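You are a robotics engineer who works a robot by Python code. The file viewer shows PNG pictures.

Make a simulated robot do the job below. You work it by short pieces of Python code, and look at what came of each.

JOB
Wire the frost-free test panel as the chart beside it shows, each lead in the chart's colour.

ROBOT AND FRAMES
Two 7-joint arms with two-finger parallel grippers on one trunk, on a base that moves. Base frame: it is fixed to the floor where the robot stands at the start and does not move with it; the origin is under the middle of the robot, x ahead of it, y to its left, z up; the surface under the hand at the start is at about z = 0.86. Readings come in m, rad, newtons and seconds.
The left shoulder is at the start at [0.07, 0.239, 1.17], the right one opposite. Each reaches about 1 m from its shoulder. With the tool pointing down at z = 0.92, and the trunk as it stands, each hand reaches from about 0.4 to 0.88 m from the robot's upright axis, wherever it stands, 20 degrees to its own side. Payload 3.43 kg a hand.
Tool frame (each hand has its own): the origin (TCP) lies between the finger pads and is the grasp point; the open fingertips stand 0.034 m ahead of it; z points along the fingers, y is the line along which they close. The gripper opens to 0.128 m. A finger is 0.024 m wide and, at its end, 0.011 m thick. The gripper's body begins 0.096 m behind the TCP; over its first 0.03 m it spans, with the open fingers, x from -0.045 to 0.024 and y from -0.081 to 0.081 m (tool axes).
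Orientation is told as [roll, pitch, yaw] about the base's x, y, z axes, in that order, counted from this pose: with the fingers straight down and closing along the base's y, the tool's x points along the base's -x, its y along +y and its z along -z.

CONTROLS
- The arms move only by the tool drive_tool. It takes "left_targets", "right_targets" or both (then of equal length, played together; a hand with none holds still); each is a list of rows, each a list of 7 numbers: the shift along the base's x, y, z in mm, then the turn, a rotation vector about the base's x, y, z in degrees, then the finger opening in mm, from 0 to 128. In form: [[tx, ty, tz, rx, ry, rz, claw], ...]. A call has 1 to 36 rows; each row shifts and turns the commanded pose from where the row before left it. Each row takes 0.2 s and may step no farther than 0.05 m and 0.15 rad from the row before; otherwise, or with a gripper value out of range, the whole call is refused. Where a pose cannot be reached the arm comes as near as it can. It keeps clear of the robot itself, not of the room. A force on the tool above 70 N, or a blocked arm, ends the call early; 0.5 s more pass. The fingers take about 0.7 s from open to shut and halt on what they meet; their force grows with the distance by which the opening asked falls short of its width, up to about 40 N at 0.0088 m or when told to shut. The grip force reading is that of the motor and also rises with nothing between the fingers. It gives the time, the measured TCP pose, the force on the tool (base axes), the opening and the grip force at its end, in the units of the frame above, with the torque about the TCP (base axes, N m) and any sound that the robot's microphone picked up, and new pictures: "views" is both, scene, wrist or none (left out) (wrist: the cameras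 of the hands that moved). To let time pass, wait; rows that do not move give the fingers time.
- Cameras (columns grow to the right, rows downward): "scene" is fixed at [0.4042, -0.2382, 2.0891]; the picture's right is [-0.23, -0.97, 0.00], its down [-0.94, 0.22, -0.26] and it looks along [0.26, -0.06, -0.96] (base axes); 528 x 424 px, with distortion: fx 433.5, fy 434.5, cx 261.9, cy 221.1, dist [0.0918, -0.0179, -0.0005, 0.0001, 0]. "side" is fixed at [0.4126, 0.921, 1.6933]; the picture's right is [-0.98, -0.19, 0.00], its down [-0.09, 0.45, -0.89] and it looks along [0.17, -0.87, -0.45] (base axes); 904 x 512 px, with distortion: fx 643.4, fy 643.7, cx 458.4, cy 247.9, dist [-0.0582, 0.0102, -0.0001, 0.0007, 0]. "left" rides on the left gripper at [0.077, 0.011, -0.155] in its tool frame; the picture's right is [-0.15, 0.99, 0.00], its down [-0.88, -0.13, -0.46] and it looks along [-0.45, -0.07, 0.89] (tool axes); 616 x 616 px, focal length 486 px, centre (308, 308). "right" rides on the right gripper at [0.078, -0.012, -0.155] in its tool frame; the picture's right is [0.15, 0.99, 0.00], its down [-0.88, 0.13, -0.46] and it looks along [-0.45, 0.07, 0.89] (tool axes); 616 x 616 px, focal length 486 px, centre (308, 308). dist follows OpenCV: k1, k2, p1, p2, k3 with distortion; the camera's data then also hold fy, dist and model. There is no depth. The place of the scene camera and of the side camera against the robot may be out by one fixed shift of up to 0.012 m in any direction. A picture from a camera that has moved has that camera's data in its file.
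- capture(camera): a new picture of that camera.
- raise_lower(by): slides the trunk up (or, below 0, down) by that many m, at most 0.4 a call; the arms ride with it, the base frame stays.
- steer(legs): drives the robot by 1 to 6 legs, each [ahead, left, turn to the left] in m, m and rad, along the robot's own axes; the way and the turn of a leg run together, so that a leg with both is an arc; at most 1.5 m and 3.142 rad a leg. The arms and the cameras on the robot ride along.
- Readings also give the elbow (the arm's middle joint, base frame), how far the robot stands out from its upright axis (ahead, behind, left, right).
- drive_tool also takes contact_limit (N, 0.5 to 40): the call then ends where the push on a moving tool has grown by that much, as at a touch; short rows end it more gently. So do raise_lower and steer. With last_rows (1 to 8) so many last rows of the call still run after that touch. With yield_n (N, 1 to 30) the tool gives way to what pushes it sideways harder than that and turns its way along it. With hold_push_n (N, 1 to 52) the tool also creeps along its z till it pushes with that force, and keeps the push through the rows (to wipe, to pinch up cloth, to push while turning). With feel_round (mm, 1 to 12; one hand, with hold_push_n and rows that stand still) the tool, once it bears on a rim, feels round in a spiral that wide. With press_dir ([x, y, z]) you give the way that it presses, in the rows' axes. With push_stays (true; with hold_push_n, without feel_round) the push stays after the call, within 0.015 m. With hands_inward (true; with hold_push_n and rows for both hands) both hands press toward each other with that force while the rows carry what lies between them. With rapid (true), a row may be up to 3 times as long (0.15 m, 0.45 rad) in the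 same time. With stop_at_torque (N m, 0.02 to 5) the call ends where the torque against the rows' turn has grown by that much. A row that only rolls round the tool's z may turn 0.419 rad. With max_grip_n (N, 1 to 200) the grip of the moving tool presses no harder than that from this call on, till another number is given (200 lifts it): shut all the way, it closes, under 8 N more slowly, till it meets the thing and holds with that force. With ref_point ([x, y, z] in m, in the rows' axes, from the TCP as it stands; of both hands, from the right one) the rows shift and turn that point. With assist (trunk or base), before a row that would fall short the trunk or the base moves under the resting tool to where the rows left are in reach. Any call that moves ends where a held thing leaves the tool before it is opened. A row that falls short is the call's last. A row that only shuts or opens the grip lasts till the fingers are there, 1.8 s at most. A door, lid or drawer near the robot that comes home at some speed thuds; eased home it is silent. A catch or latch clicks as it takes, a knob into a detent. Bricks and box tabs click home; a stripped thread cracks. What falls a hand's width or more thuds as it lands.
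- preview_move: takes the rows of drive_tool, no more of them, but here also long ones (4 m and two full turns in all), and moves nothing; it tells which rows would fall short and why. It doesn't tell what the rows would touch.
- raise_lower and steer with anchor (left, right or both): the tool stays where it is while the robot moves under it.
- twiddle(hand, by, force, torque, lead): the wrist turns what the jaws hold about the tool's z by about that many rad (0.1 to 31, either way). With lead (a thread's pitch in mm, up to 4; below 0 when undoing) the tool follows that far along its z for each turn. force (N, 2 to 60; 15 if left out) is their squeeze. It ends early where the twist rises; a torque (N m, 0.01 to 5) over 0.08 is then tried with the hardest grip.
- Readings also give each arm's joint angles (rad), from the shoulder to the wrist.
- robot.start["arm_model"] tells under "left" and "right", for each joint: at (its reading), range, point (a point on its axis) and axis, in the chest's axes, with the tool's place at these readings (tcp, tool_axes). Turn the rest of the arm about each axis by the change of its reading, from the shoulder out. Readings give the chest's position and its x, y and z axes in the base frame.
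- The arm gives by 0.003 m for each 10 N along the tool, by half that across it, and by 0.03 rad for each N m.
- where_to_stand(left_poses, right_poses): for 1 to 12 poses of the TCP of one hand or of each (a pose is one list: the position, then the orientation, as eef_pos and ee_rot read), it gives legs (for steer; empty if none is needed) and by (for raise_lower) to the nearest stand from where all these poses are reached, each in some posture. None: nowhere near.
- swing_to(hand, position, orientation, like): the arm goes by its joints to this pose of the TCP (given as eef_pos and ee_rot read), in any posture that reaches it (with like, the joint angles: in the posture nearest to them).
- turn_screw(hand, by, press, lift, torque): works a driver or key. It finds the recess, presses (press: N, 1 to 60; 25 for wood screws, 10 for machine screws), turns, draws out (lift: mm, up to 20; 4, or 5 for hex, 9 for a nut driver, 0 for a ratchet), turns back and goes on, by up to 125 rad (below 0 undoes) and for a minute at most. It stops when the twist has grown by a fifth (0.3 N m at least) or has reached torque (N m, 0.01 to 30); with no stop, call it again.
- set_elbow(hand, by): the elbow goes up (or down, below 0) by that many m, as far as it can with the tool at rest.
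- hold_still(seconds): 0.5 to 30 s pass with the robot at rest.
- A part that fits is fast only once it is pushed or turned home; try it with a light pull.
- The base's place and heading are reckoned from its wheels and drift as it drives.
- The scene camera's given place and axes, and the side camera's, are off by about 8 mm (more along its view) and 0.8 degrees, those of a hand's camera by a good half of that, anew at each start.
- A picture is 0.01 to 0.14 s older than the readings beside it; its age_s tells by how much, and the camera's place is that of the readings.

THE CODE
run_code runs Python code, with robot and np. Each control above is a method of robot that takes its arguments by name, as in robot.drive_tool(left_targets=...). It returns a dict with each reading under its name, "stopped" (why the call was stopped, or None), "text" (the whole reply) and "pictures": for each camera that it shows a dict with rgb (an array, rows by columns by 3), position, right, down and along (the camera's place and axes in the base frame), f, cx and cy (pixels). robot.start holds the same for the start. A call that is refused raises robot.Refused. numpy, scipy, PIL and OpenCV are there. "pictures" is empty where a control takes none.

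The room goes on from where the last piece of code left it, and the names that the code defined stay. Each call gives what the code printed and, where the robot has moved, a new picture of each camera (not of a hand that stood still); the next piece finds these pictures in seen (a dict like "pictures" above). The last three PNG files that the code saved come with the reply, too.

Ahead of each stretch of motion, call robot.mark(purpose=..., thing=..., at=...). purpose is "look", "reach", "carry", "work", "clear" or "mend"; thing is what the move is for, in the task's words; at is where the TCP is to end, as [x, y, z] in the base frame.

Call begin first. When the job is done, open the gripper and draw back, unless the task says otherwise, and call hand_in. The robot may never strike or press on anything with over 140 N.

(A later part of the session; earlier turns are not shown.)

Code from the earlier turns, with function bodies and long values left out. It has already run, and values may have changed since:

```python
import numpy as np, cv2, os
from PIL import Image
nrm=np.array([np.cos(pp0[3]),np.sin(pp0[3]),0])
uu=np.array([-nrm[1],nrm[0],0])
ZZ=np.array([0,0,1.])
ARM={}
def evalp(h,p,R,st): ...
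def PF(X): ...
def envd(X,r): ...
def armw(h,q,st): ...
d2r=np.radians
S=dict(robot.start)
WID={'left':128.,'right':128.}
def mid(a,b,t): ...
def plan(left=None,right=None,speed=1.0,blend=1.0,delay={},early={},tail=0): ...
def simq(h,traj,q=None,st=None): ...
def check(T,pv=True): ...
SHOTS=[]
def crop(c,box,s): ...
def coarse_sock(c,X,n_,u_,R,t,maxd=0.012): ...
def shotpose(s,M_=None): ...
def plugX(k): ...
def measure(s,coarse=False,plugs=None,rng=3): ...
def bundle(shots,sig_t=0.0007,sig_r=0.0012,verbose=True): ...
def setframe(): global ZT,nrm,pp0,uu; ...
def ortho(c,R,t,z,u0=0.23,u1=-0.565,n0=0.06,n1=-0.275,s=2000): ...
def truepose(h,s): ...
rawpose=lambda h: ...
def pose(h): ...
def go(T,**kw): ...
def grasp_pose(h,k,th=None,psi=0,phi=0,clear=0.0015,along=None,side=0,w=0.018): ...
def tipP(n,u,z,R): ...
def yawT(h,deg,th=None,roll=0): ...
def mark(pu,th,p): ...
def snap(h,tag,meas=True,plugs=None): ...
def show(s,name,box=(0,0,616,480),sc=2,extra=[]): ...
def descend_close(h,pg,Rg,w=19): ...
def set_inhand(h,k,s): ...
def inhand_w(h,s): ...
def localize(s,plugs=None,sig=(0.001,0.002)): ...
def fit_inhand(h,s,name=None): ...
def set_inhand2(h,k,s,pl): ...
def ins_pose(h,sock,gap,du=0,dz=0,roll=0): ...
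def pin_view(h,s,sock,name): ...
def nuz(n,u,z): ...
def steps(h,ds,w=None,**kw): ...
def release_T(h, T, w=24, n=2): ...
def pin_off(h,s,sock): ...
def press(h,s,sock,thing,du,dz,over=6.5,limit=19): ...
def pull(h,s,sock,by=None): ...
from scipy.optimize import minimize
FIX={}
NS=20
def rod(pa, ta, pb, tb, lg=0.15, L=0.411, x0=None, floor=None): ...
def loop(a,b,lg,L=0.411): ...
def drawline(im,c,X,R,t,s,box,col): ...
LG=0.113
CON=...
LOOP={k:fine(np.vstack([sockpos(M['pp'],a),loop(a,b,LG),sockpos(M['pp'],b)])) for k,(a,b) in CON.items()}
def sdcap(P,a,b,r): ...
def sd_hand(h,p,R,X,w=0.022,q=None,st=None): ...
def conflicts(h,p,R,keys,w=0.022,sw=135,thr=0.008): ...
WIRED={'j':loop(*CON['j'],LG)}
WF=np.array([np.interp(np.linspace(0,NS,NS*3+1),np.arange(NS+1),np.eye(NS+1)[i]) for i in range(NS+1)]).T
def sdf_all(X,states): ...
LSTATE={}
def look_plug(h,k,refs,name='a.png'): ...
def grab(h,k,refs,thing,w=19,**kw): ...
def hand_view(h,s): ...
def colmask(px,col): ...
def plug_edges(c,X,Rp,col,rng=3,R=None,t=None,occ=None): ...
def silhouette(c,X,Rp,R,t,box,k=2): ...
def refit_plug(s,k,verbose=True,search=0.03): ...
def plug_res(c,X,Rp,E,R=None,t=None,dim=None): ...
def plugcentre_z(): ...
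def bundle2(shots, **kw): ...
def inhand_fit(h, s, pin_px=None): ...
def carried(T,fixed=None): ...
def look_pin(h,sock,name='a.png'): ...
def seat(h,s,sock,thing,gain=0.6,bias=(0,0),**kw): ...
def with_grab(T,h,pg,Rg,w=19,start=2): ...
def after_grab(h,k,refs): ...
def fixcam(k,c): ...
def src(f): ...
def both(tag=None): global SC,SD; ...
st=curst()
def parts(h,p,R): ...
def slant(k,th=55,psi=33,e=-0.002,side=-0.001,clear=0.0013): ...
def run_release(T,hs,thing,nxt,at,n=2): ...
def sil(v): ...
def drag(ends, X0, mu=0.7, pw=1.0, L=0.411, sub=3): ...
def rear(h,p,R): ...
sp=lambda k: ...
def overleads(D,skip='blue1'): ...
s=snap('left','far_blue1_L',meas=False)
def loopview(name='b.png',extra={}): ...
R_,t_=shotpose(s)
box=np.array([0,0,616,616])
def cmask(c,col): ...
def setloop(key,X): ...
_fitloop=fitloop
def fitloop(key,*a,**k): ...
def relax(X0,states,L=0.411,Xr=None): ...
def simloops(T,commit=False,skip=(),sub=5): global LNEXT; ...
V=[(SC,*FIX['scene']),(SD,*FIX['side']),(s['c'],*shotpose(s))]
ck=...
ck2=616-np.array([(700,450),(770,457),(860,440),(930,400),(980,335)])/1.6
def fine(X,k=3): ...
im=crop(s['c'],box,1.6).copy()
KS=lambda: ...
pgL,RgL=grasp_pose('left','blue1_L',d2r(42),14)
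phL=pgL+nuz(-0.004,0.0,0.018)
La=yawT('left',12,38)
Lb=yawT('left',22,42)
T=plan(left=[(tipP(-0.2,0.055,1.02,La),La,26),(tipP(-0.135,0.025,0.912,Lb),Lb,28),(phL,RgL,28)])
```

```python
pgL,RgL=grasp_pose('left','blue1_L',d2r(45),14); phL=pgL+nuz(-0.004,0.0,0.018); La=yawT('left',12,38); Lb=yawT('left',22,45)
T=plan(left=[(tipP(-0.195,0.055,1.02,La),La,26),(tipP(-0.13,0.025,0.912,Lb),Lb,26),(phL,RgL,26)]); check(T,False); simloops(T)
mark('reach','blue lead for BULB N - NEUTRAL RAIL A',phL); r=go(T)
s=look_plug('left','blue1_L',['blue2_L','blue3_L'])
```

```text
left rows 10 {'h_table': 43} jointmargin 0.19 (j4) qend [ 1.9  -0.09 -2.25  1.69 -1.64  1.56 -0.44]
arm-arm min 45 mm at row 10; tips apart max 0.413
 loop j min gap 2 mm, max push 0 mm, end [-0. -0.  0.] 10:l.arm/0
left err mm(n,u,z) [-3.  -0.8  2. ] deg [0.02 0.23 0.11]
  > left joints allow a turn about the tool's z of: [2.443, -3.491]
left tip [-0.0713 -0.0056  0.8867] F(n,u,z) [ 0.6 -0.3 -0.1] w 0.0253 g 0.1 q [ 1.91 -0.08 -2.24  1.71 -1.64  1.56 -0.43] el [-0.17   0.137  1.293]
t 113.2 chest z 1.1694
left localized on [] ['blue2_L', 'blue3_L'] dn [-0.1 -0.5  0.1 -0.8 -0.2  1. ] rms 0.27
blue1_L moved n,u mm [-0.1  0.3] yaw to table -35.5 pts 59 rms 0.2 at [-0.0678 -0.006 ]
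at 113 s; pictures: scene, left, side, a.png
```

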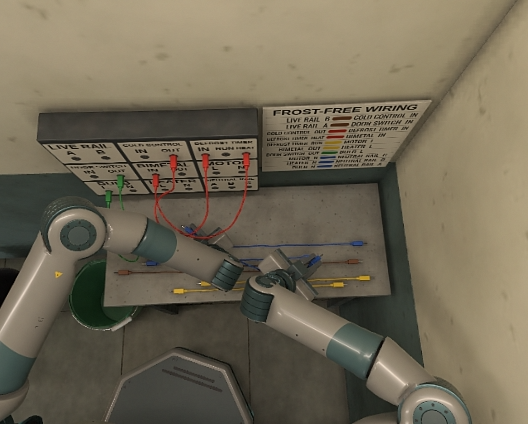

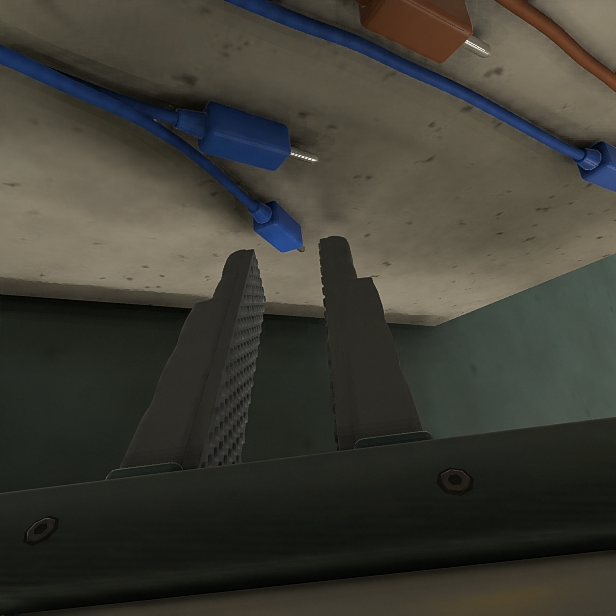

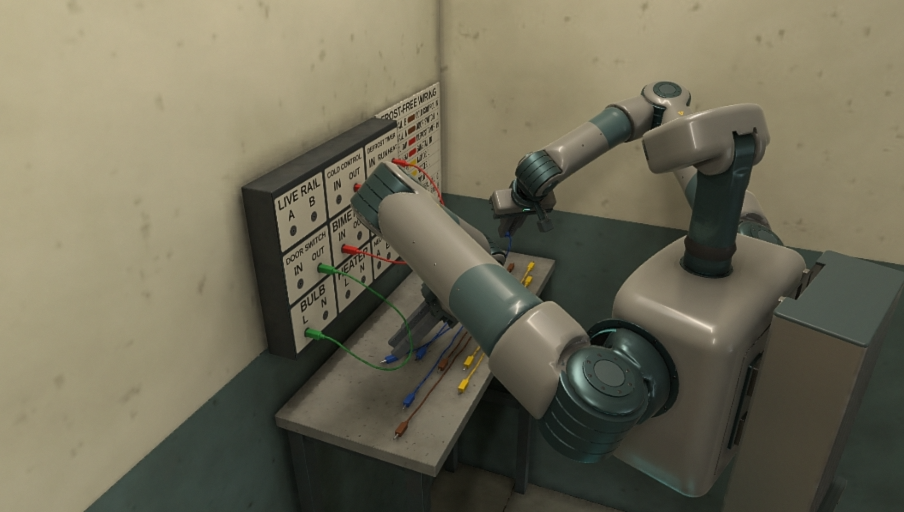

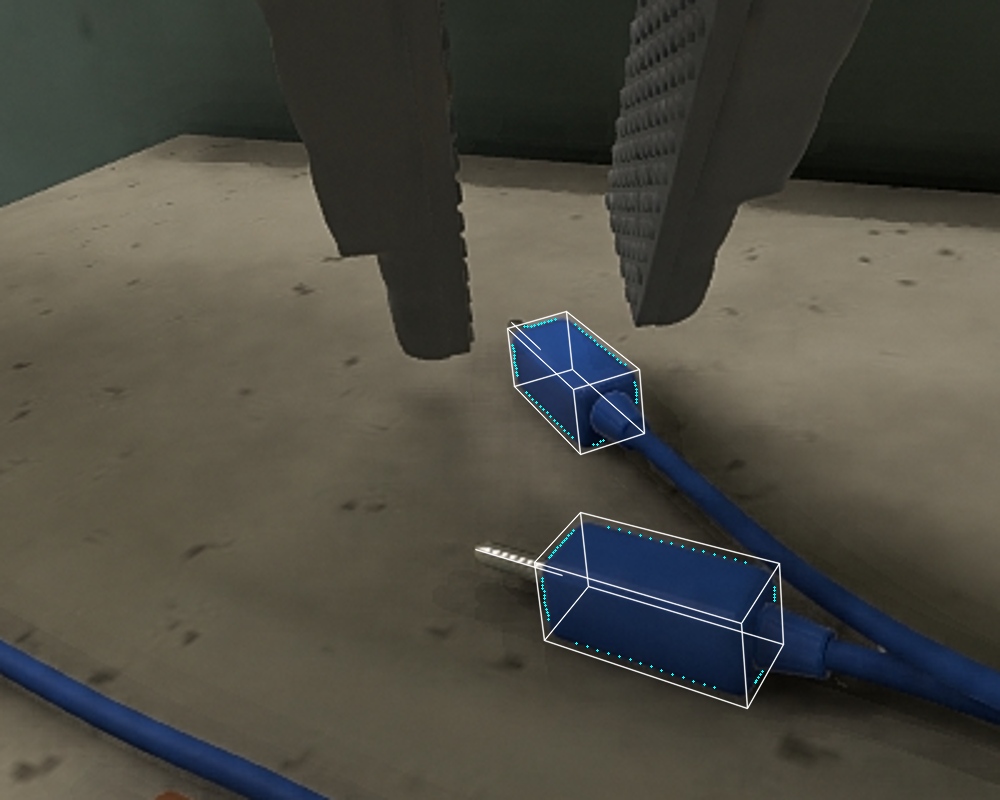

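```python
g=grab('left','blue1_L',['blue2_L','blue3_L'],'blue lead for BULB N - NEUTRAL RAIL A',w=23,th=d2r(45),psi=13,clear=0.0012,along=0.0013)
inhand_fit('left',g); Image.fromarray(hand_view('left',g)).save('a.png')
```

```text
clear {'panel': 84, 'wall': 113, 'rwall': 377, 'table': 24}
left err mm(n,u,z) [ 0.2 -4.5  0.8] deg [0.33 0.15 0.11]
  > left joints allow a turn about the tool's z of: [2.443, -3.491]
left tip [-0.0671 -0.0049  0.8684] F(n,u,z) [ 0.3 -1.1  0.1] w 0.0108 g 40.5 q [ 1.86 -0.1  -2.26  1.62 -1.62  1.57 -0.42] el [-0.17   0.13   1.271]
t 114.7 chest z 1.1694
left localized on [] ['blue2_L'] dn [-0.1 -0.1 -0.8 -0.3  0.4 -0.1] rms 0.22
in hand left [0.0021 0.     0.0363] 45.09344040135275
left front edge off 2.42 px -> along 0.66 up 0.85 mm
at 115 s; pictures: scene, left, side, a.png
```

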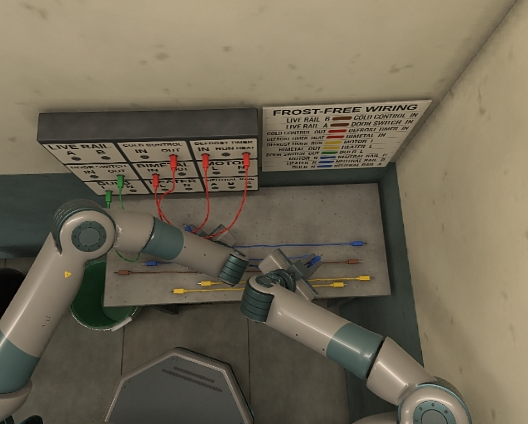

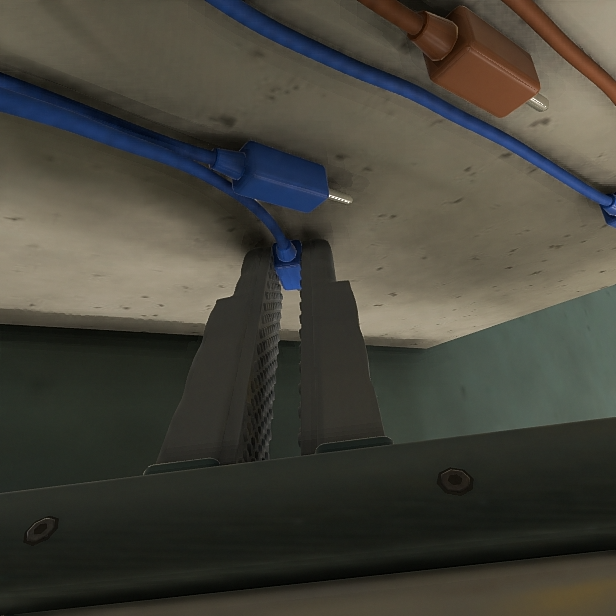

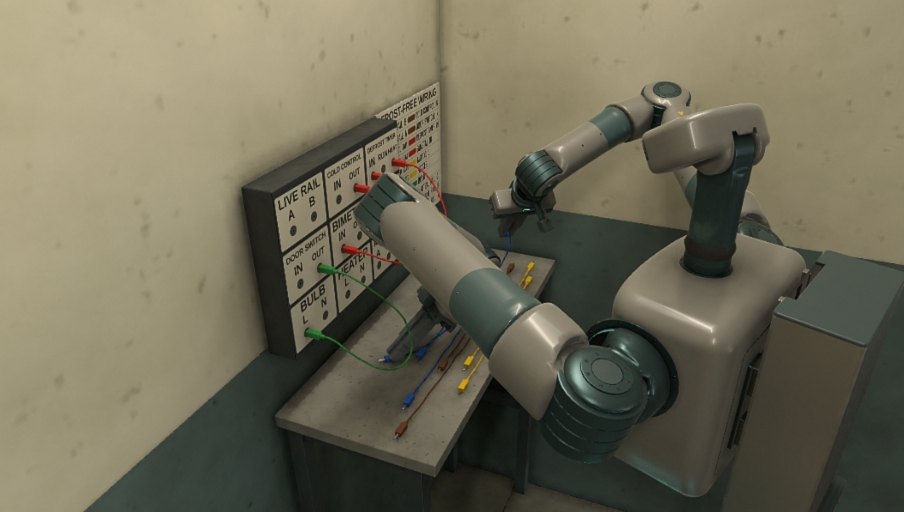

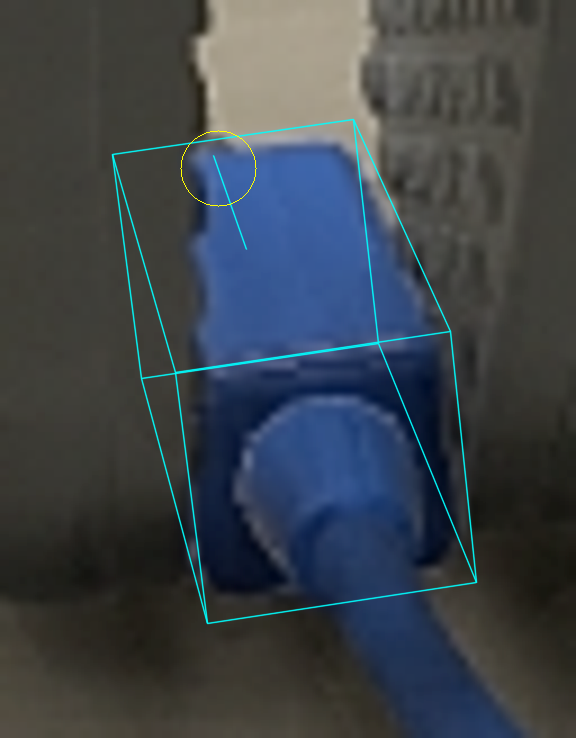

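```python
pA,RA=ins_pose('left','B_N',0.006,roll=24); pB,RB=ins_pose('right','NR_A',0.006,roll=55)
La=yawT('left',25,45,6); Lb=yawT('left',8,45,22)
Ra=yawT('right',-28,48,28); Rb=yawT('right',-6,55,52)
LW=[(tipP(-0.10,0.025,0.925,La),La,0),(tipP(-0.095,0.07,1.03,Lb),Lb,0),(pA,RA,0)]
RW=[(tipP(-0.14,-0.24,1.02,Ra),Ra,0),(tipP(-0.06,-0.115,1.02,Rb),Rb,0),(pB,RB,0)]
T=plan(left=LW,right=RW,speed=0.8); check(T); simloops(T); Xc=carried(T)
Q=simq('right',T['right']); print([int(envd(*armw('right',q,st))['rwall']*1000) for q in Q])
```

```text
left rows 14 {'h_panel': 50, 'h_table': 24} jointmargin 0.29 (j3) qend [ 2.24  0.25 -2.28  2.14 -1.82  1.51 -1.19]
right rows 14 {'h_panel': 58, 'a_rwall': 0} jointmargin 0.14 (j5) qend [ 1.5   0.75 -1.64  2.06 -2.65  0.5  -1.02]
arm-arm min 42 mm at row 3; tips apart max 0.386
preview: every row is in reach
 loop j min gap -9 mm, max push 27 mm, end [-0.  0.  1.] 1:l.arm/14 2:l.arm/8 10:l.box/1 11:l.box/3 12:l.box/27 13:l.box/8
 loop e min gap 0 mm, max push 11 mm, end [-4. 10.  4.] 12:l.fing/0 13:l.fing/4 14:l.fing/8
 loop g min gap 5 mm, max push 0 mm, end [0. 0. 0.] 
 carried cable: height over table [6, 11, 22, 32, 41, 50, 58, 67, 75, 82, 87, 90, 90, 93, 94] max chord 0.374 {}
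[39, 37, 31, 24, 18, 11, 5, 2, 2, 4, 7, 10, 16, 19, 21]
at 115 s; pictures: scene, side
```

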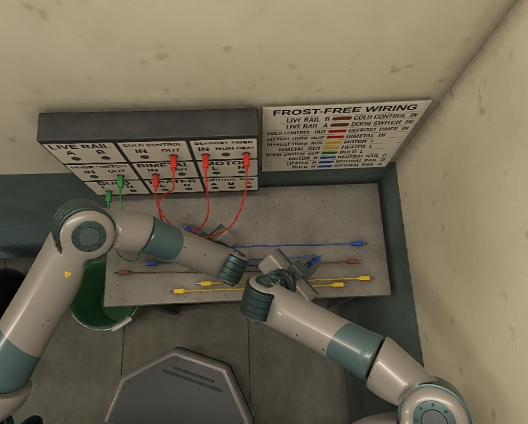

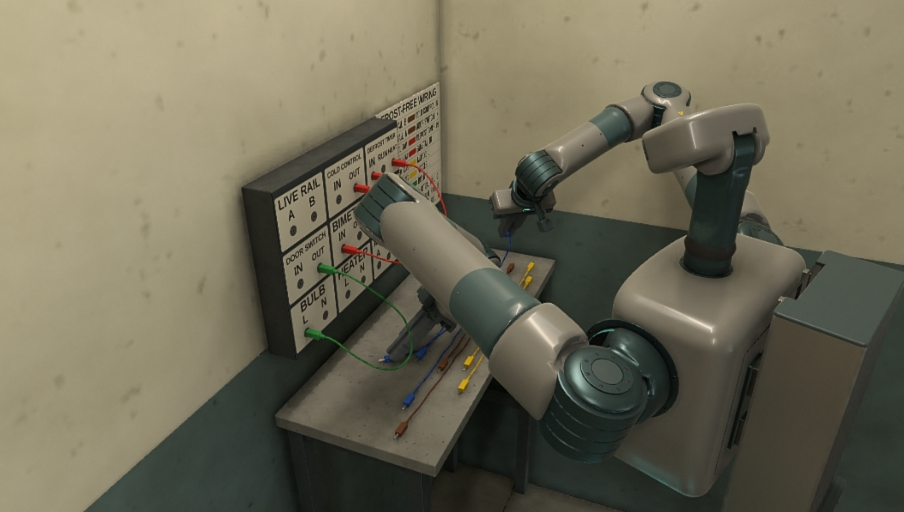

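```python
LW=[(tipP(-0.10,0.025,0.925,La),La,0),(tipP(-0.10,0.08,1.022,Lb),Lb,0),(tipP(-0.05,0.10,1.02,RA),RA,0),(pA,RA,0)]
for roll in (0,25,42):
    pB,RB=ins_pose('right','NR_A',0.006,roll=roll)
    Ra=yawT('right',-40,48,0); Rb=yawT('right',-12,55,roll*0.7)
    RW=[(tipP(-0.125,-0.25,1.0,Ra),Ra,0),(tipP(-0.06,-0.13,0.99,Rb),Rb,0),(pB,RB,0)]
    T=plan(left=LW,right=RW,speed=0.8); print('--',roll); check(T,False); simloops(T)
    Q=simq('right',T['right']); print([int(envd(*armw('right',q,st))['rwall']*1000) for q in Q])
```

```text
-- 0
left rows 12 {'h_panel': 50, 'h_table': 24} jointmargin 0.29 (j3) qend [ 2.24  0.25 -2.28  2.14 -1.81  1.51 -1.19]
right rows 12 {'h_panel': 58, 'a_rwall': 38} jointmargin 0.30 (j4) qend [ 1.96  0.41 -2.    2.12 -2.46  1.08 -1.41]
arm-arm min -55 mm at row 6; tips apart max 0.386
 loop j min gap -9 mm, max push 14 mm, end [ 2. -1. -3.] 1:l.arm/14
 loop e min gap 0 mm, max push 11 mm, end [-4. 10.  4.] 9:l.fing/0 10:l.fing/0 11:l.fing/6 12:l.fing/11
 loop g min gap -1 mm, max push 57 mm, end [-17.  17.  53.] 8:r.body/0 9:r.body/0 10:r.box/20 11:r.box/46 12:r.body/55
[39, 45, 58, 76, 93, 104, 111, 117, 123, 125, 124, 122, 122]
-- 25
left rows 13 {'h_panel': 50, 'h_table': 24} jointmargin 0.29 (j3) qend [ 2.24  0.25 -2.28  2.14 -1.81  1.51 -1.19]
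right rows 13 {'h_panel': 58, 'a_rwall': 38} jointmargin 0.26 (j5) qend [ 1.84  0.59 -1.91  2.11 -2.54  0.79 -1.21]
arm-arm min -36 mm at row 6; tips apart max 0.386
 loop j min gap -9 mm, max push 14 mm, end [ 3. -1. -4.] 1:l.arm/14
 loop e min gap 0 mm, max push 11 mm, end [-4. 10.  4.] 10:l.fing/0 11:l.fing/2 12:l.fing/5 13:l.fing/11
 loop g min gap -1 mm, max push 50 mm, end [-16.  18.  41.] 9:r.body/0 10:r.body/1 11:r.body/17 12:r.body/36 13:r.body/45
[39, 45, 58, 75, 90, 93, 90, 87, 83, 79, 73, 66, 64, 63]
-- 42
left rows 14 {'h_panel': 50, 'h_table': 24} jointmargin 0.29 (j3) qend [ 2.24  0.25 -2.28  2.14 -1.81  1.51 -1.19]
right rows 14 {'h_panel': 58, 'a_rwall': 33} jointmargin 0.17 (j5) qend [ 1.7   0.69 -1.82  2.09 -2.63  0.61 -1.05]
arm-arm min -27 mm at row 5; tips apart max 0.386
 loop j min gap -9 mm, max push 14 mm, end [ 2. -1. -3.] 1:l.arm/14 2:l.arm/8
 loop e min gap 0 mm, max push 11 mm, end [-4. 10.  4.] 11:l.fing/0 12:l.fing/2 13:l.fing/5 14:l.fing/11
 loop g min gap -1 mm, max push 16 mm, end [-7.  8. 13.] 11:r.body/0 12:r.body/2 13:r.body/11 14:r.body/16
[39, 45, 59, 77, 89, 86, 78, 71, 63, 57, 50, 43, 37, 35, 35]
at 115 s; pictures: none, as the robot has not moved
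```

```python
pB,RB=ins_pose('right','NR_A',0.006,roll=40)
La=yawT('left',20,45,0); Lb=yawT('left',2,45,14)
LW=[(tipP(-0.095,0.03,0.925,La),La,0),(tipP(-0.10,0.075,1.022,Lb),Lb,0),(tipP(-0.05,0.10,1.02,RA),RA,0),(pA,RA,0)]
for a_,b_ in (((-0.125,-0.27,-28,8),(-0.06,-0.15,-8,28)),((-0.115,-0.275,-24,8),(-0.06,-0.16,-5,26))):
    Ra=yawT('right',a_[2],48,a_[3]); Rb=yawT('right',b_[2],55,b_[3])
    RW=[(tipP(*a_[:2],1.01,Ra),Ra,0),(tipP(*b_[:2],1.005,Rb),Rb,0),(pB,RB,0)]
    T=plan(left=LW,right=RW,speed=0.75); check(T,False); simloops(T); Xc=carried(T)
    Q=simq('right',T['right']); print([int(envd(*armw('right',q,st))['rwall']*1000) for q in Q])
```

```text
left rows 14 {'h_panel': 50, 'h_table': 24} jointmargin 0.24 (j3) qend [ 2.27  0.22 -2.32  2.14 -1.8   1.46 -1.18]
right rows 14 {'h_panel': 58, 'a_rwall': 28} jointmargin 0.24 (j5) qend [ 1.69  0.69 -1.79  2.09 -2.6   0.64 -1.12]
arm-arm min 43 mm at row 2; tips apart max 0.386
 loop j min gap -9 mm, max push 14 mm, end [ 2. -1. -2.] 1:l.arm/14 2:l.arm/8
 loop e min gap 0 mm, max push 11 mm, end [-4. 10.  4.] 10:l.fing/0 11:l.fing/0 12:l.fing/6 13:l.fing/6 14:l.fing/11
 loop g min gap 0 mm, max push 25 mm, end [-8.  0. 25.] 12:r.body/0 13:r.body/14 14:r.body/23
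 carried cable: height over table [6, 11, 20, 29, 36, 43, 51, 59, 67, 74, 79, 83, 87, 92, 94] max chord 0.374 {}
[39, 39, 38, 36, 34, 32, 31, 30, 30, 30, 31, 32, 34, 35, 36]
left rows 14 {'h_panel': 50, 'h_table': 24} jointmargin 0.24 (j3) qend [ 2.27  0.22 -2.32  2.14 -1.8   1.46 -1.18]
right rows 14 {'h_panel': 58, 'a_rwall': 20} jointmargin 0.27 (j4) qend [ 1.67  0.69 -1.76  2.09 -2.58  0.66 -1.15]
arm-arm min 45 mm at row 0; tips apart max 0.386
 loop j min gap -9 mm, max push 14 mm, end [ 2. -1. -2.] 1:l.arm/14 2:l.arm/8
 loop e min gap 0 mm, max push 11 mm, end [-4. 10.  4.] 10:l.fing/0 11:l.fing/0 12:l.fing/6 13:l.fing/6 14:l.fing/11
 loop g min gap 0 mm, max push 22 mm, end [-9.  6. 20.] 12:r.body/1 13:r.body/9 14:r.body/19
 carried cable: height over table [6, 11, 20, 30, 38, 48, 57, 65, 72, 78, 83, 86, 88, 92, 94] max chord 0.374 {}
[39, 38, 36, 33, 30, 26, 24, 22, 22, 22, 24, 27, 31, 34, 35]
at 115 s; pictures: none, as the robot has not moved
```

```python
Ra=yawT('right',-31,48,8); Rb=yawT('right',-10,55,28)
RW=[(tipP(-0.125,-0.27,1.01,Ra),Ra,0),(tipP(-0.06,-0.145,1.005,Rb),Rb,0),(pB,RB,0)]
T=plan(left=LW,right=RW,speed=0.7); check(T); simloops(T,True)
TA='blue lead BULB N - NEUTRAL RAIL A'
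mark('carry',TA,pA); r=go(T)
sL=look_pin('left','B_N','a.png'); sR=look_pin('right','NR_A','b.png')
```

```text
left rows 15 {'h_panel': 50, 'h_table': 24} jointmargin 0.24 (j3) qend [ 2.27  0.22 -2.32  2.14 -1.8   1.46 -1.18]
right rows 15 {'h_panel': 58, 'a_rwall': 35} jointmargin 0.23 (j5) qend [ 1.7   0.69 -1.81  2.09 -2.6   0.64 -1.1 ]
arm-arm min 40 mm at row 3; tips apart max 0.386
preview: every row is in reach
 loop j min gap -9 mm, max push 14 mm, end [ 2. -1. -3.] 1:l.arm/14 2:l.arm/8
 loop e min gap 0 mm, max push 11 mm, end [-4. 10.  4.] 11:l.fing/0 12:l.fing/2 13:l.fing/5 14:l.fing/7 15:l.fing/11
 loop g min gap 0 mm, max push 22 mm, end [ 16. -14.  -7.] 12:r.body/0 13:r.body/3 14:r.body/12 15:r.body/19
left err mm(n,u,z) [-1.   1.5  1.9] deg [-0.23  0.34  0.02]
right err mm(n,u,z) [ 0.1 -0.9  0.7] deg [ 0.17 -0.03 -0.09]
  > left joints allow a turn about the tool's z of: [1.745, -4.363]
  > right joints allow a turn about the tool's z of: [5.585, -2.269]
left tip [-0.0348  0.1093  1.0279] F(n,u,z) [-0.3  0.1 -0.4] w 0.0108 g 39.9 q [ 2.23  0.27 -2.24  2.15 -1.82  1.54 -1.2 ] el [-0.177  0.304  1.407]
right tip [-0.037  -0.0996  1.0287] F(n,u,z) [ 0.1 -0.4 -0.5] w 0.0106 g 40.4 q [ 1.7   0.69 -1.8   2.1  -2.6   0.64 -1.1 ] el [-0.461 -0.468  1.206]
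t 119.0 chest z 1.1675
left localized on ['H_L', 'H_N', 'DS_IN'] [] dn [-1.2  0.6 -0.2 -0.4  0.4  0. ] rms 0.40
left front edge off 3.85 px -> along 1.06 up 1.35 mm
left pin tip - socket (n,u,z) mm [-6.    1.81  0.27] axis yaw,pitch deg [ 0.  -0.3] box [268 226 328 316]
right localized on ['H_L', 'H_N', 'NR_B', 'NR_C', 'BM_OUT'] [] dn [ 0.8  0.6  0.3 -0.1  0.   0.9] rms 0.33
right front edge off 0.53 px -> along 0.09 up 0.20 mm
right pin tip - socket (n,u,z) mm [-5.54 -1.29  0.13] axis yaw,pitch deg [-0.1  0.1] box [270 203 330 293]
at 119 s; pictures: scene, right, left, side, a.png, b.png
```

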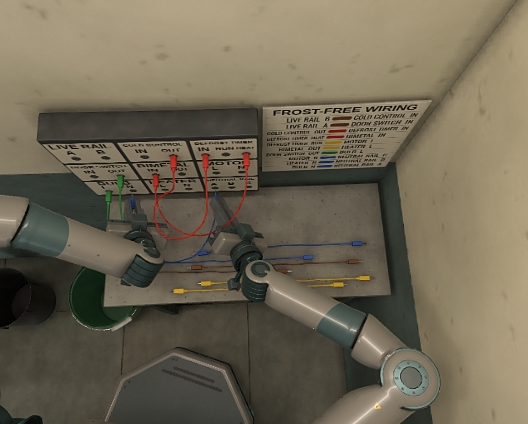

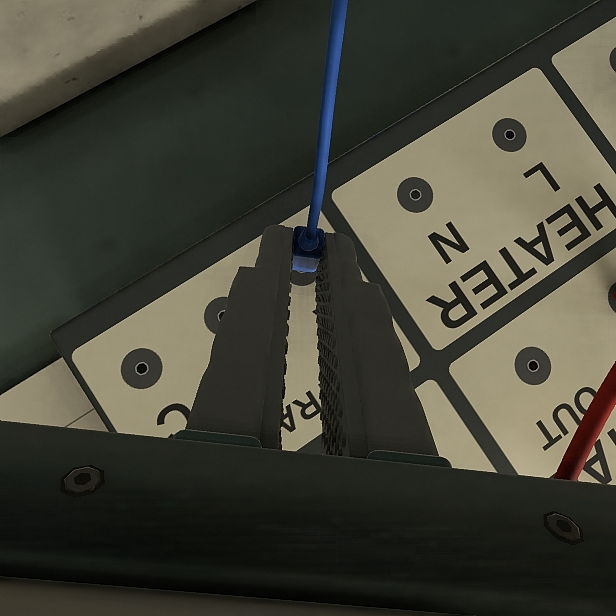

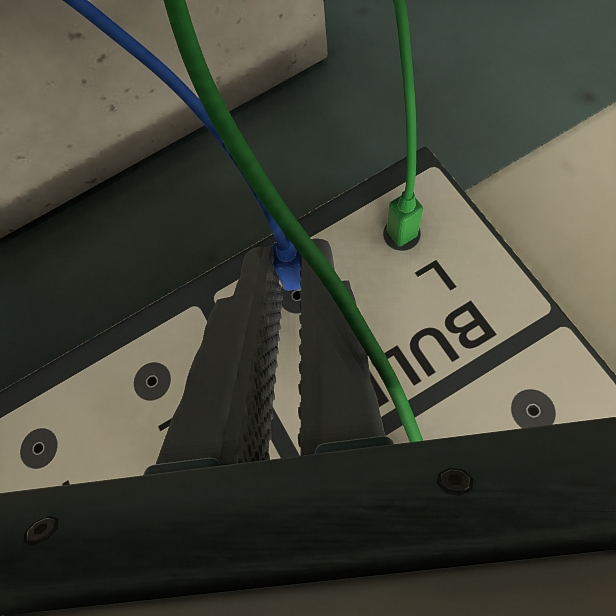

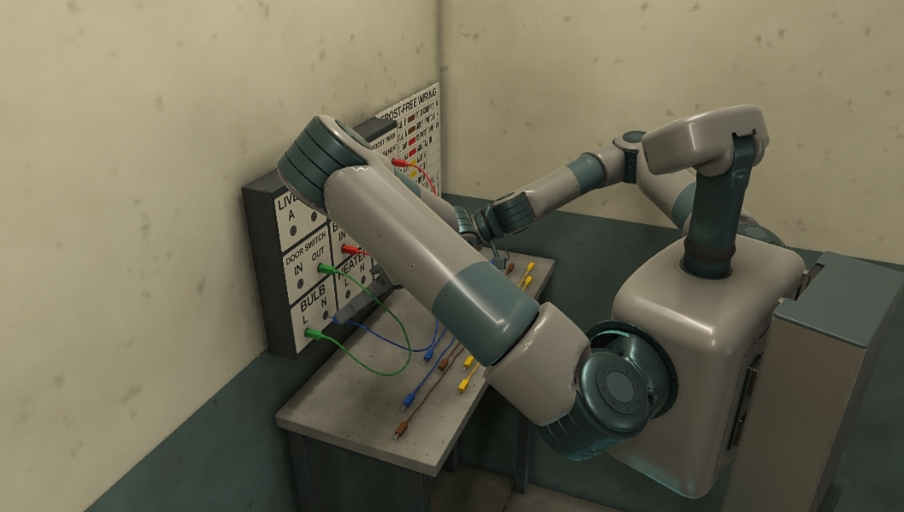

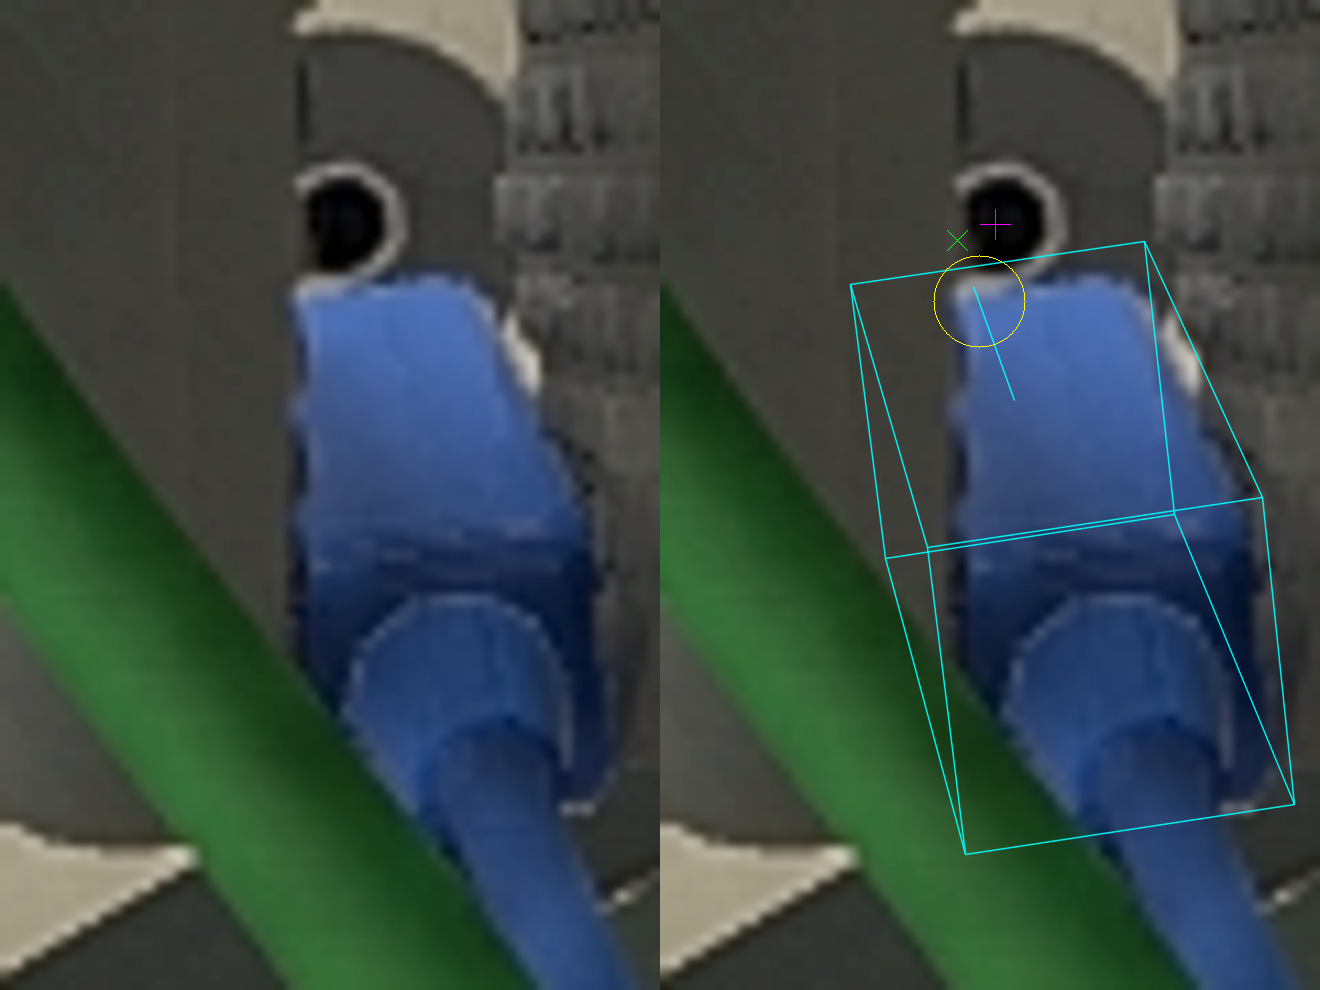

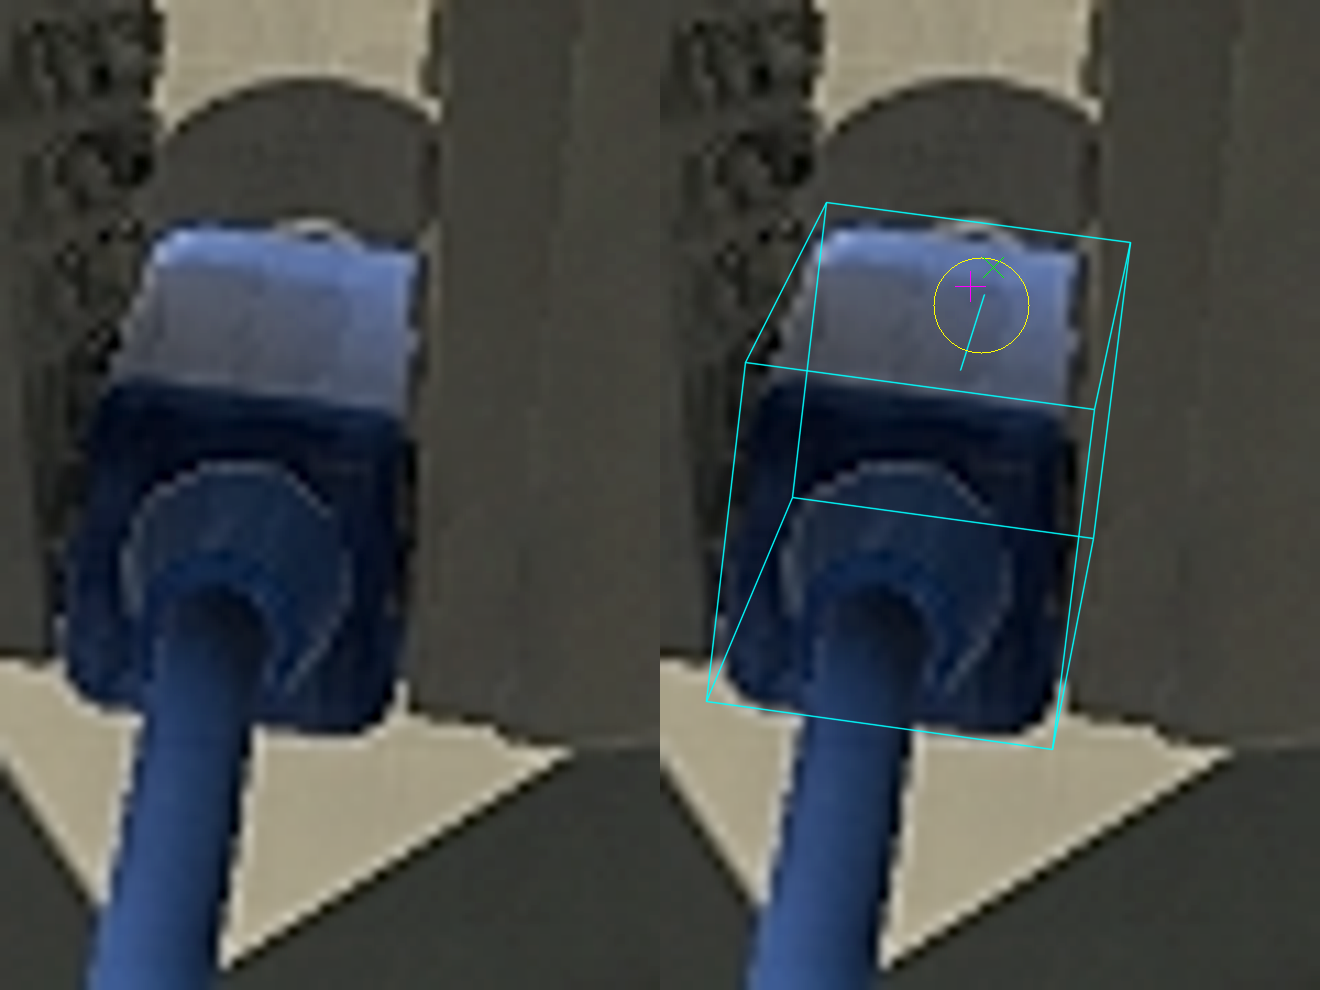

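```python
s3=seat('left',sL,'B_N',TA,gain=0.7,bias=(0.0,0.3))
```

```text
left err mm(n,u,z) [-7.2 -0.9  1.9] deg [0.23 0.65 0.02]
  > left joints allow a turn about the tool's z of: [1.745, -4.363]
  > heard: snap
left tip [-0.0091  0.11    1.0278] F(n,u,z) [-16.   -0.3   0.1] w 0.0108 g 39.9 q [ 2.17  0.32 -2.2   2.09 -1.85  1.58 -1.28] el [-0.162  0.318  1.389]
t 121.5 chest z 1.1676
left localized on ['H_L', 'H_N', 'DS_IN'] [] dn [ 0.1  0.8 -0.2 -0.3  0.3 -0. ] rms 0.31
depth [13.15 -0.63  0.53]
left err mm(n,u,z) [ 1.4 -2.   2. ] deg [-0.05 -0.26 -0.1 ]
  > left joints allow a turn about the tool's z of: [1.745, -4.363]
left tip [-0.0187  0.11    1.0278] F(n,u,z) [3.8 0.4 1. ] w 0.0108 g 40.0 q [ 2.17  0.32 -2.2   2.11 -1.86  1.59 -1.26] el [-0.161  0.314  1.388]
t 122.4 chest z 1.1667
left localized on ['H_L', 'H_N', 'DS_IN'] [] dn [ 0.1  0.9 -0.5  0.2  0.2  1. ] rms 0.35
depth after pull [13.25 -0.58  0.7 ]
at 122 s; pictures: scene, left, side
```

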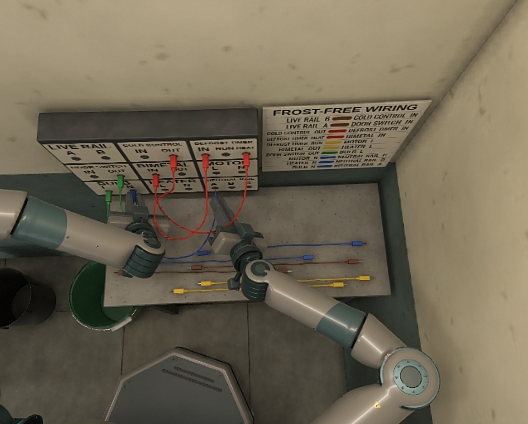

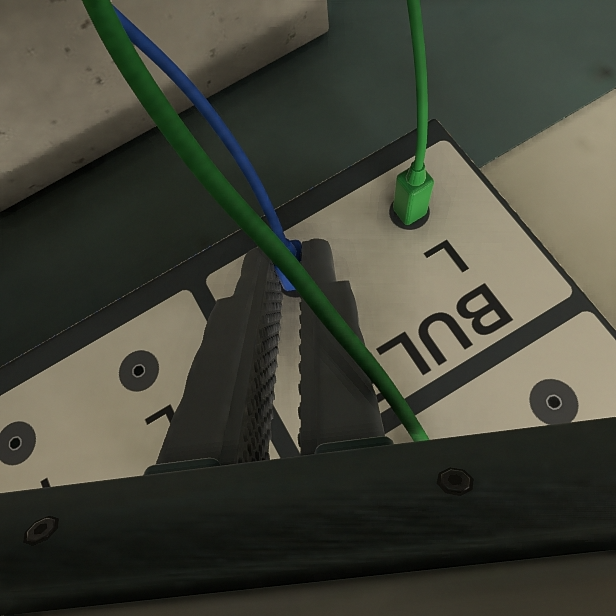

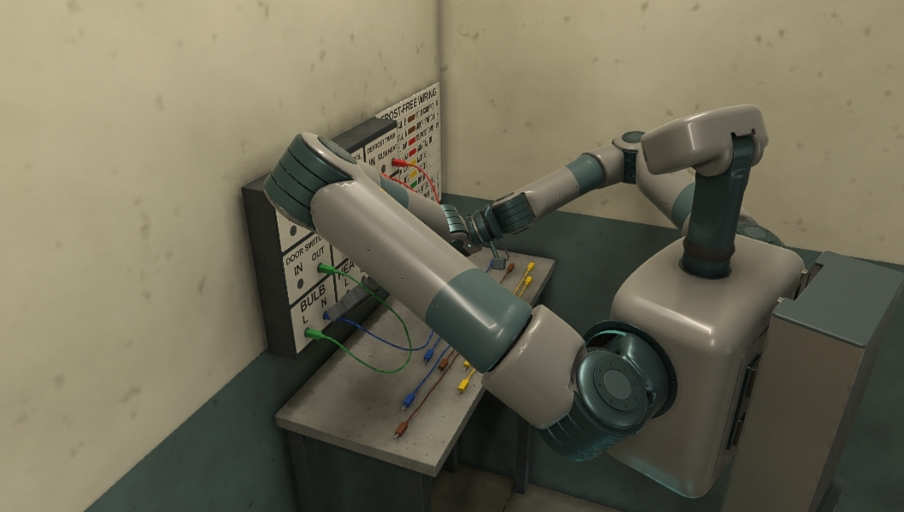

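```python
sR=look_pin('right','NR_A','b.png')
s3=seat('right',sR,'NR_A',TA,gain=0.7,bias=(0.0,0.2))
```

```text
right localized on ['H_L', 'H_N', 'NR_C', 'BM_OUT'] [] dn [0.9 0.3 0.  1.  0.1 0.2] rms 0.32
right front edge off 0.53 px -> along 0.09 up 0.20 mm
right pin tip - socket (n,u,z) mm [-4.95 -1.19 -0.95] axis yaw,pitch deg [-0.1  0.1] box [270 203 330 293]
right err mm(n,u,z) [-6.4 -0.4  1.5] deg [0.1  0.41 0.33]
  > right joints allow a turn about the tool's z of: [5.76, -2.269]
  > heard: snap
right tip [-0.011  -0.0998  1.0284] F(n,u,z) [-11.8  -0.9   1.6] w 0.0106 g 40.1 q [ 1.72  0.66 -1.81  2.02 -2.55  0.6  -1.13] el [-0.451 -0.46   1.213]
t 124.8 chest z 1.1684
right localized on ['H_L', 'H_N', 'NR_B', 'NR_C', 'BM_OUT'] [] dn [ 0.6  1.2 -0.   0.7 -0.2  1. ] rms 0.41
depth [14.29 -0.24  0.05]
right err mm(n,u,z) [ 1.2 -0.2  1.2] deg [0.1  0.02 0.12]
  > right joints allow a turn about the tool's z of: [5.76, -2.269]
right tip [-0.0188 -0.0998  1.0284] F(n,u,z) [ 3.4  1.5 -0.4] w 0.0106 g 40.0 q [ 1.7   0.66 -1.8   2.04 -2.57  0.61 -1.13] el [-0.451 -0.456  1.208]
t 125.7 chest z 1.167
right localized on ['H_L', 'H_N', 'NR_B', 'NR_C', 'BM_OUT'] [] dn [ 1.1  0.6 -0.3  0.5 -0.1  0.6] rms 0.39
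depth after pull [14.24 -0.27  0.13]
at 126 s; pictures: scene, right, side, b.png
```

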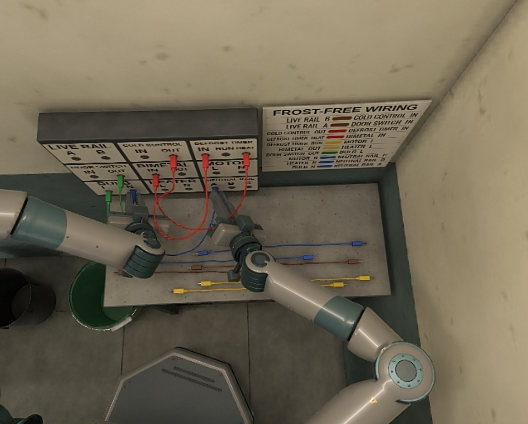

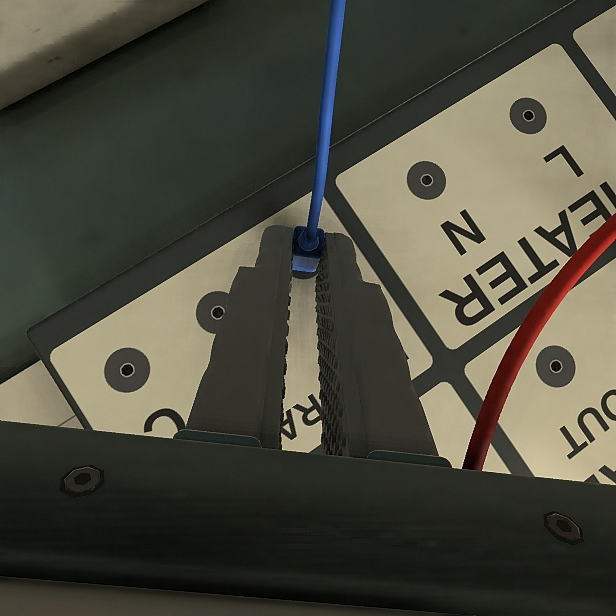

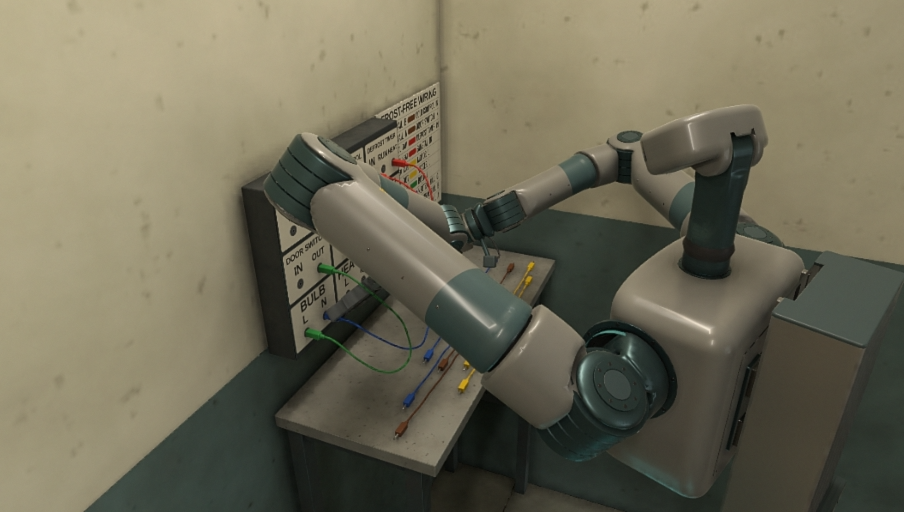

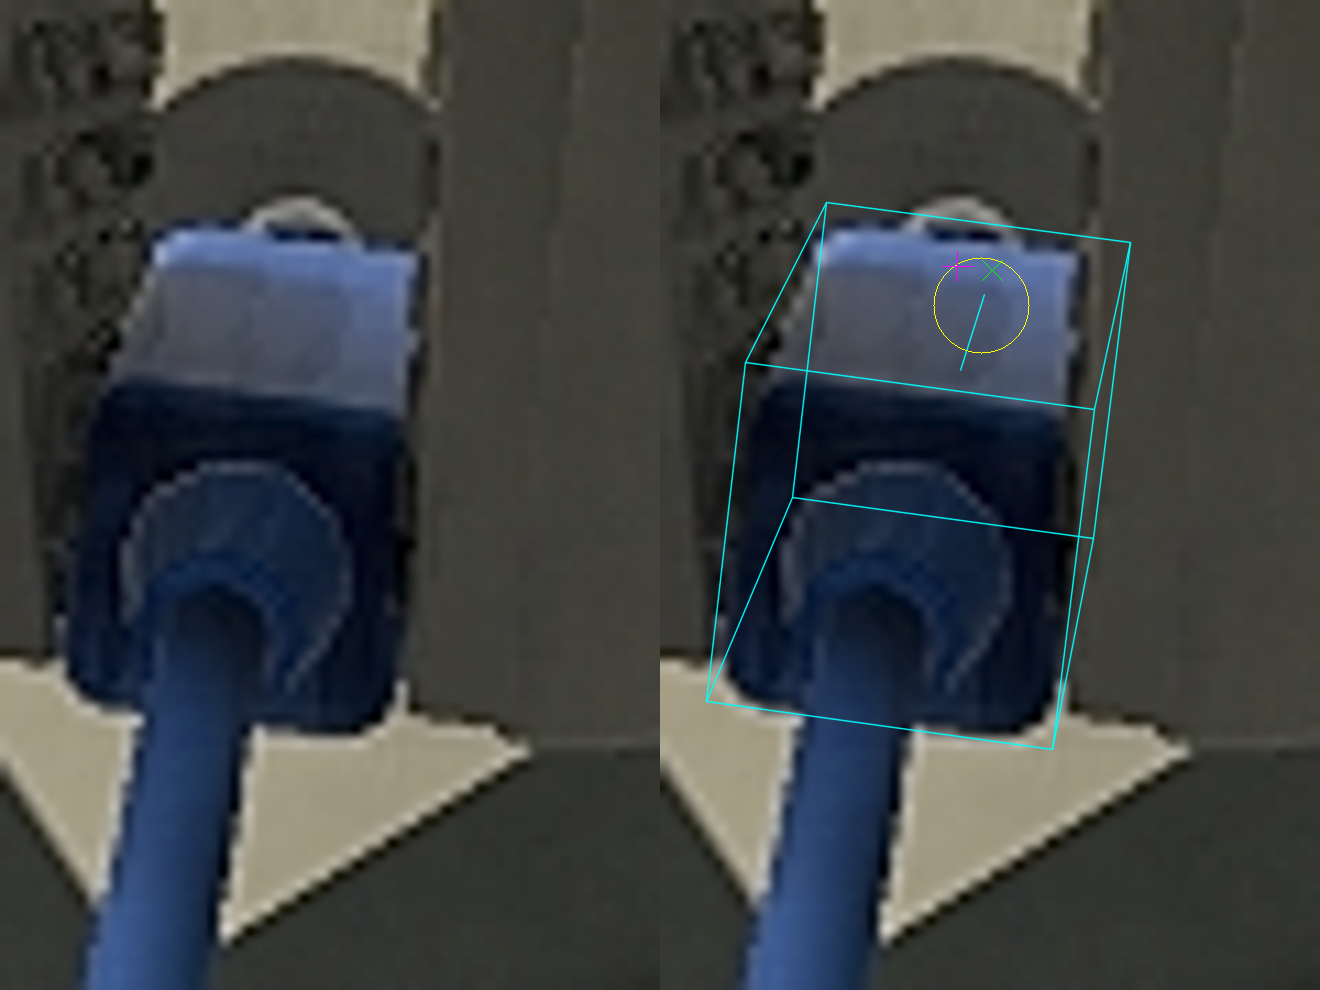

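```python
setloop('a',loop(*CON['a'],LG)); both()
def hv(h):
    s=snap(h,'v',meas=False); SHOTS.pop(); s['dn']=np.zeros(6); return (s['c'],*shotpose(s))
V=[(SC,*FIX['scene']),(SD,*FIX['side']),hv('left'),hv('right')]
fitloop('a',V,maxd=0.012); print(np.round(PF(WIRED['a'])[::2],3).tolist()); loopview()
for k in ('blue2_L','blue3_L','brown1_L','brown2_L','yel1_L','yel2_L'):
    for th,psi in ((32,0),(32,20),(45,0),(45,20)):
        p,R=grasp_pose('left',k,d2r(th),psi); print(k,th,psi,np.round(evalp('left',p,R,st)[0],2),conflicts('left',p,R,KS(),thr=0.008))
```

```text
a moved up to 14 mm; out to n -0.155, low z 0.951, u -0.097..0.110
[[-0.028, 0.11, 1.026], [-0.069, 0.107, 1.016], [-0.102, 0.099, 0.993], [-0.128, 0.076, 0.969], [-0.148, 0.043, 0.954], [-0.154, 0.001, 0.952], [-0.155, -0.04, 0.959], [-0.139, -0.07, 0.977], [-0.104, -0.079, 0.998], [-0.068, -0.09, 1.015], [-0.028, -0.097, 1.026]]
blue2_L 32 0 0.29 j:arm-32 g:arm-30 a:box2
blue2_L 32 20 0.31 j:arm-22 g:arm-12
blue2_L 45 0 0.12 j:arm-25 g:arm-31
blue2_L 45 20 0.16 j:arm-4 g:arm4
blue3_L 32 0 0.4 j:arm-28 g:wrist-33 a:fing-11
blue3_L 32 20 0.44 j:arm4 a:fing3
blue3_L 45 0 0.32 j:arm-29 g:arm-25 a:fing-11
blue3_L 45 20 0.32 j:arm5 a:body-8
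brown1_L 32 0 0.33 j:arm-10 g:arm1 a:body5
brown1_L 32 20 0.32 
brown1_L 45 0 0.17 j:arm-3 g:arm7
brown1_L 45 20 0.18 
brown2_L 32 0 0.4 e:body-13 a:body0
brown2_L 32 20 0.35 e:body-7
brown2_L 45 0 0.32 e:box-2 a:body-10
brown2_L 45 20 0.31 
yel1_L 32 0 0.27 
yel1_L 32 20 0.26 
yel1_L 45 0 0.12 
yel1_L 45 20 0.11 
yel2_L 32 0 0.39 
yel2_L 32 20 0.37 
yel2_L 45 0 0.25 
yel2_L 45 20 0.22
at 126 s; pictures: b.png
```

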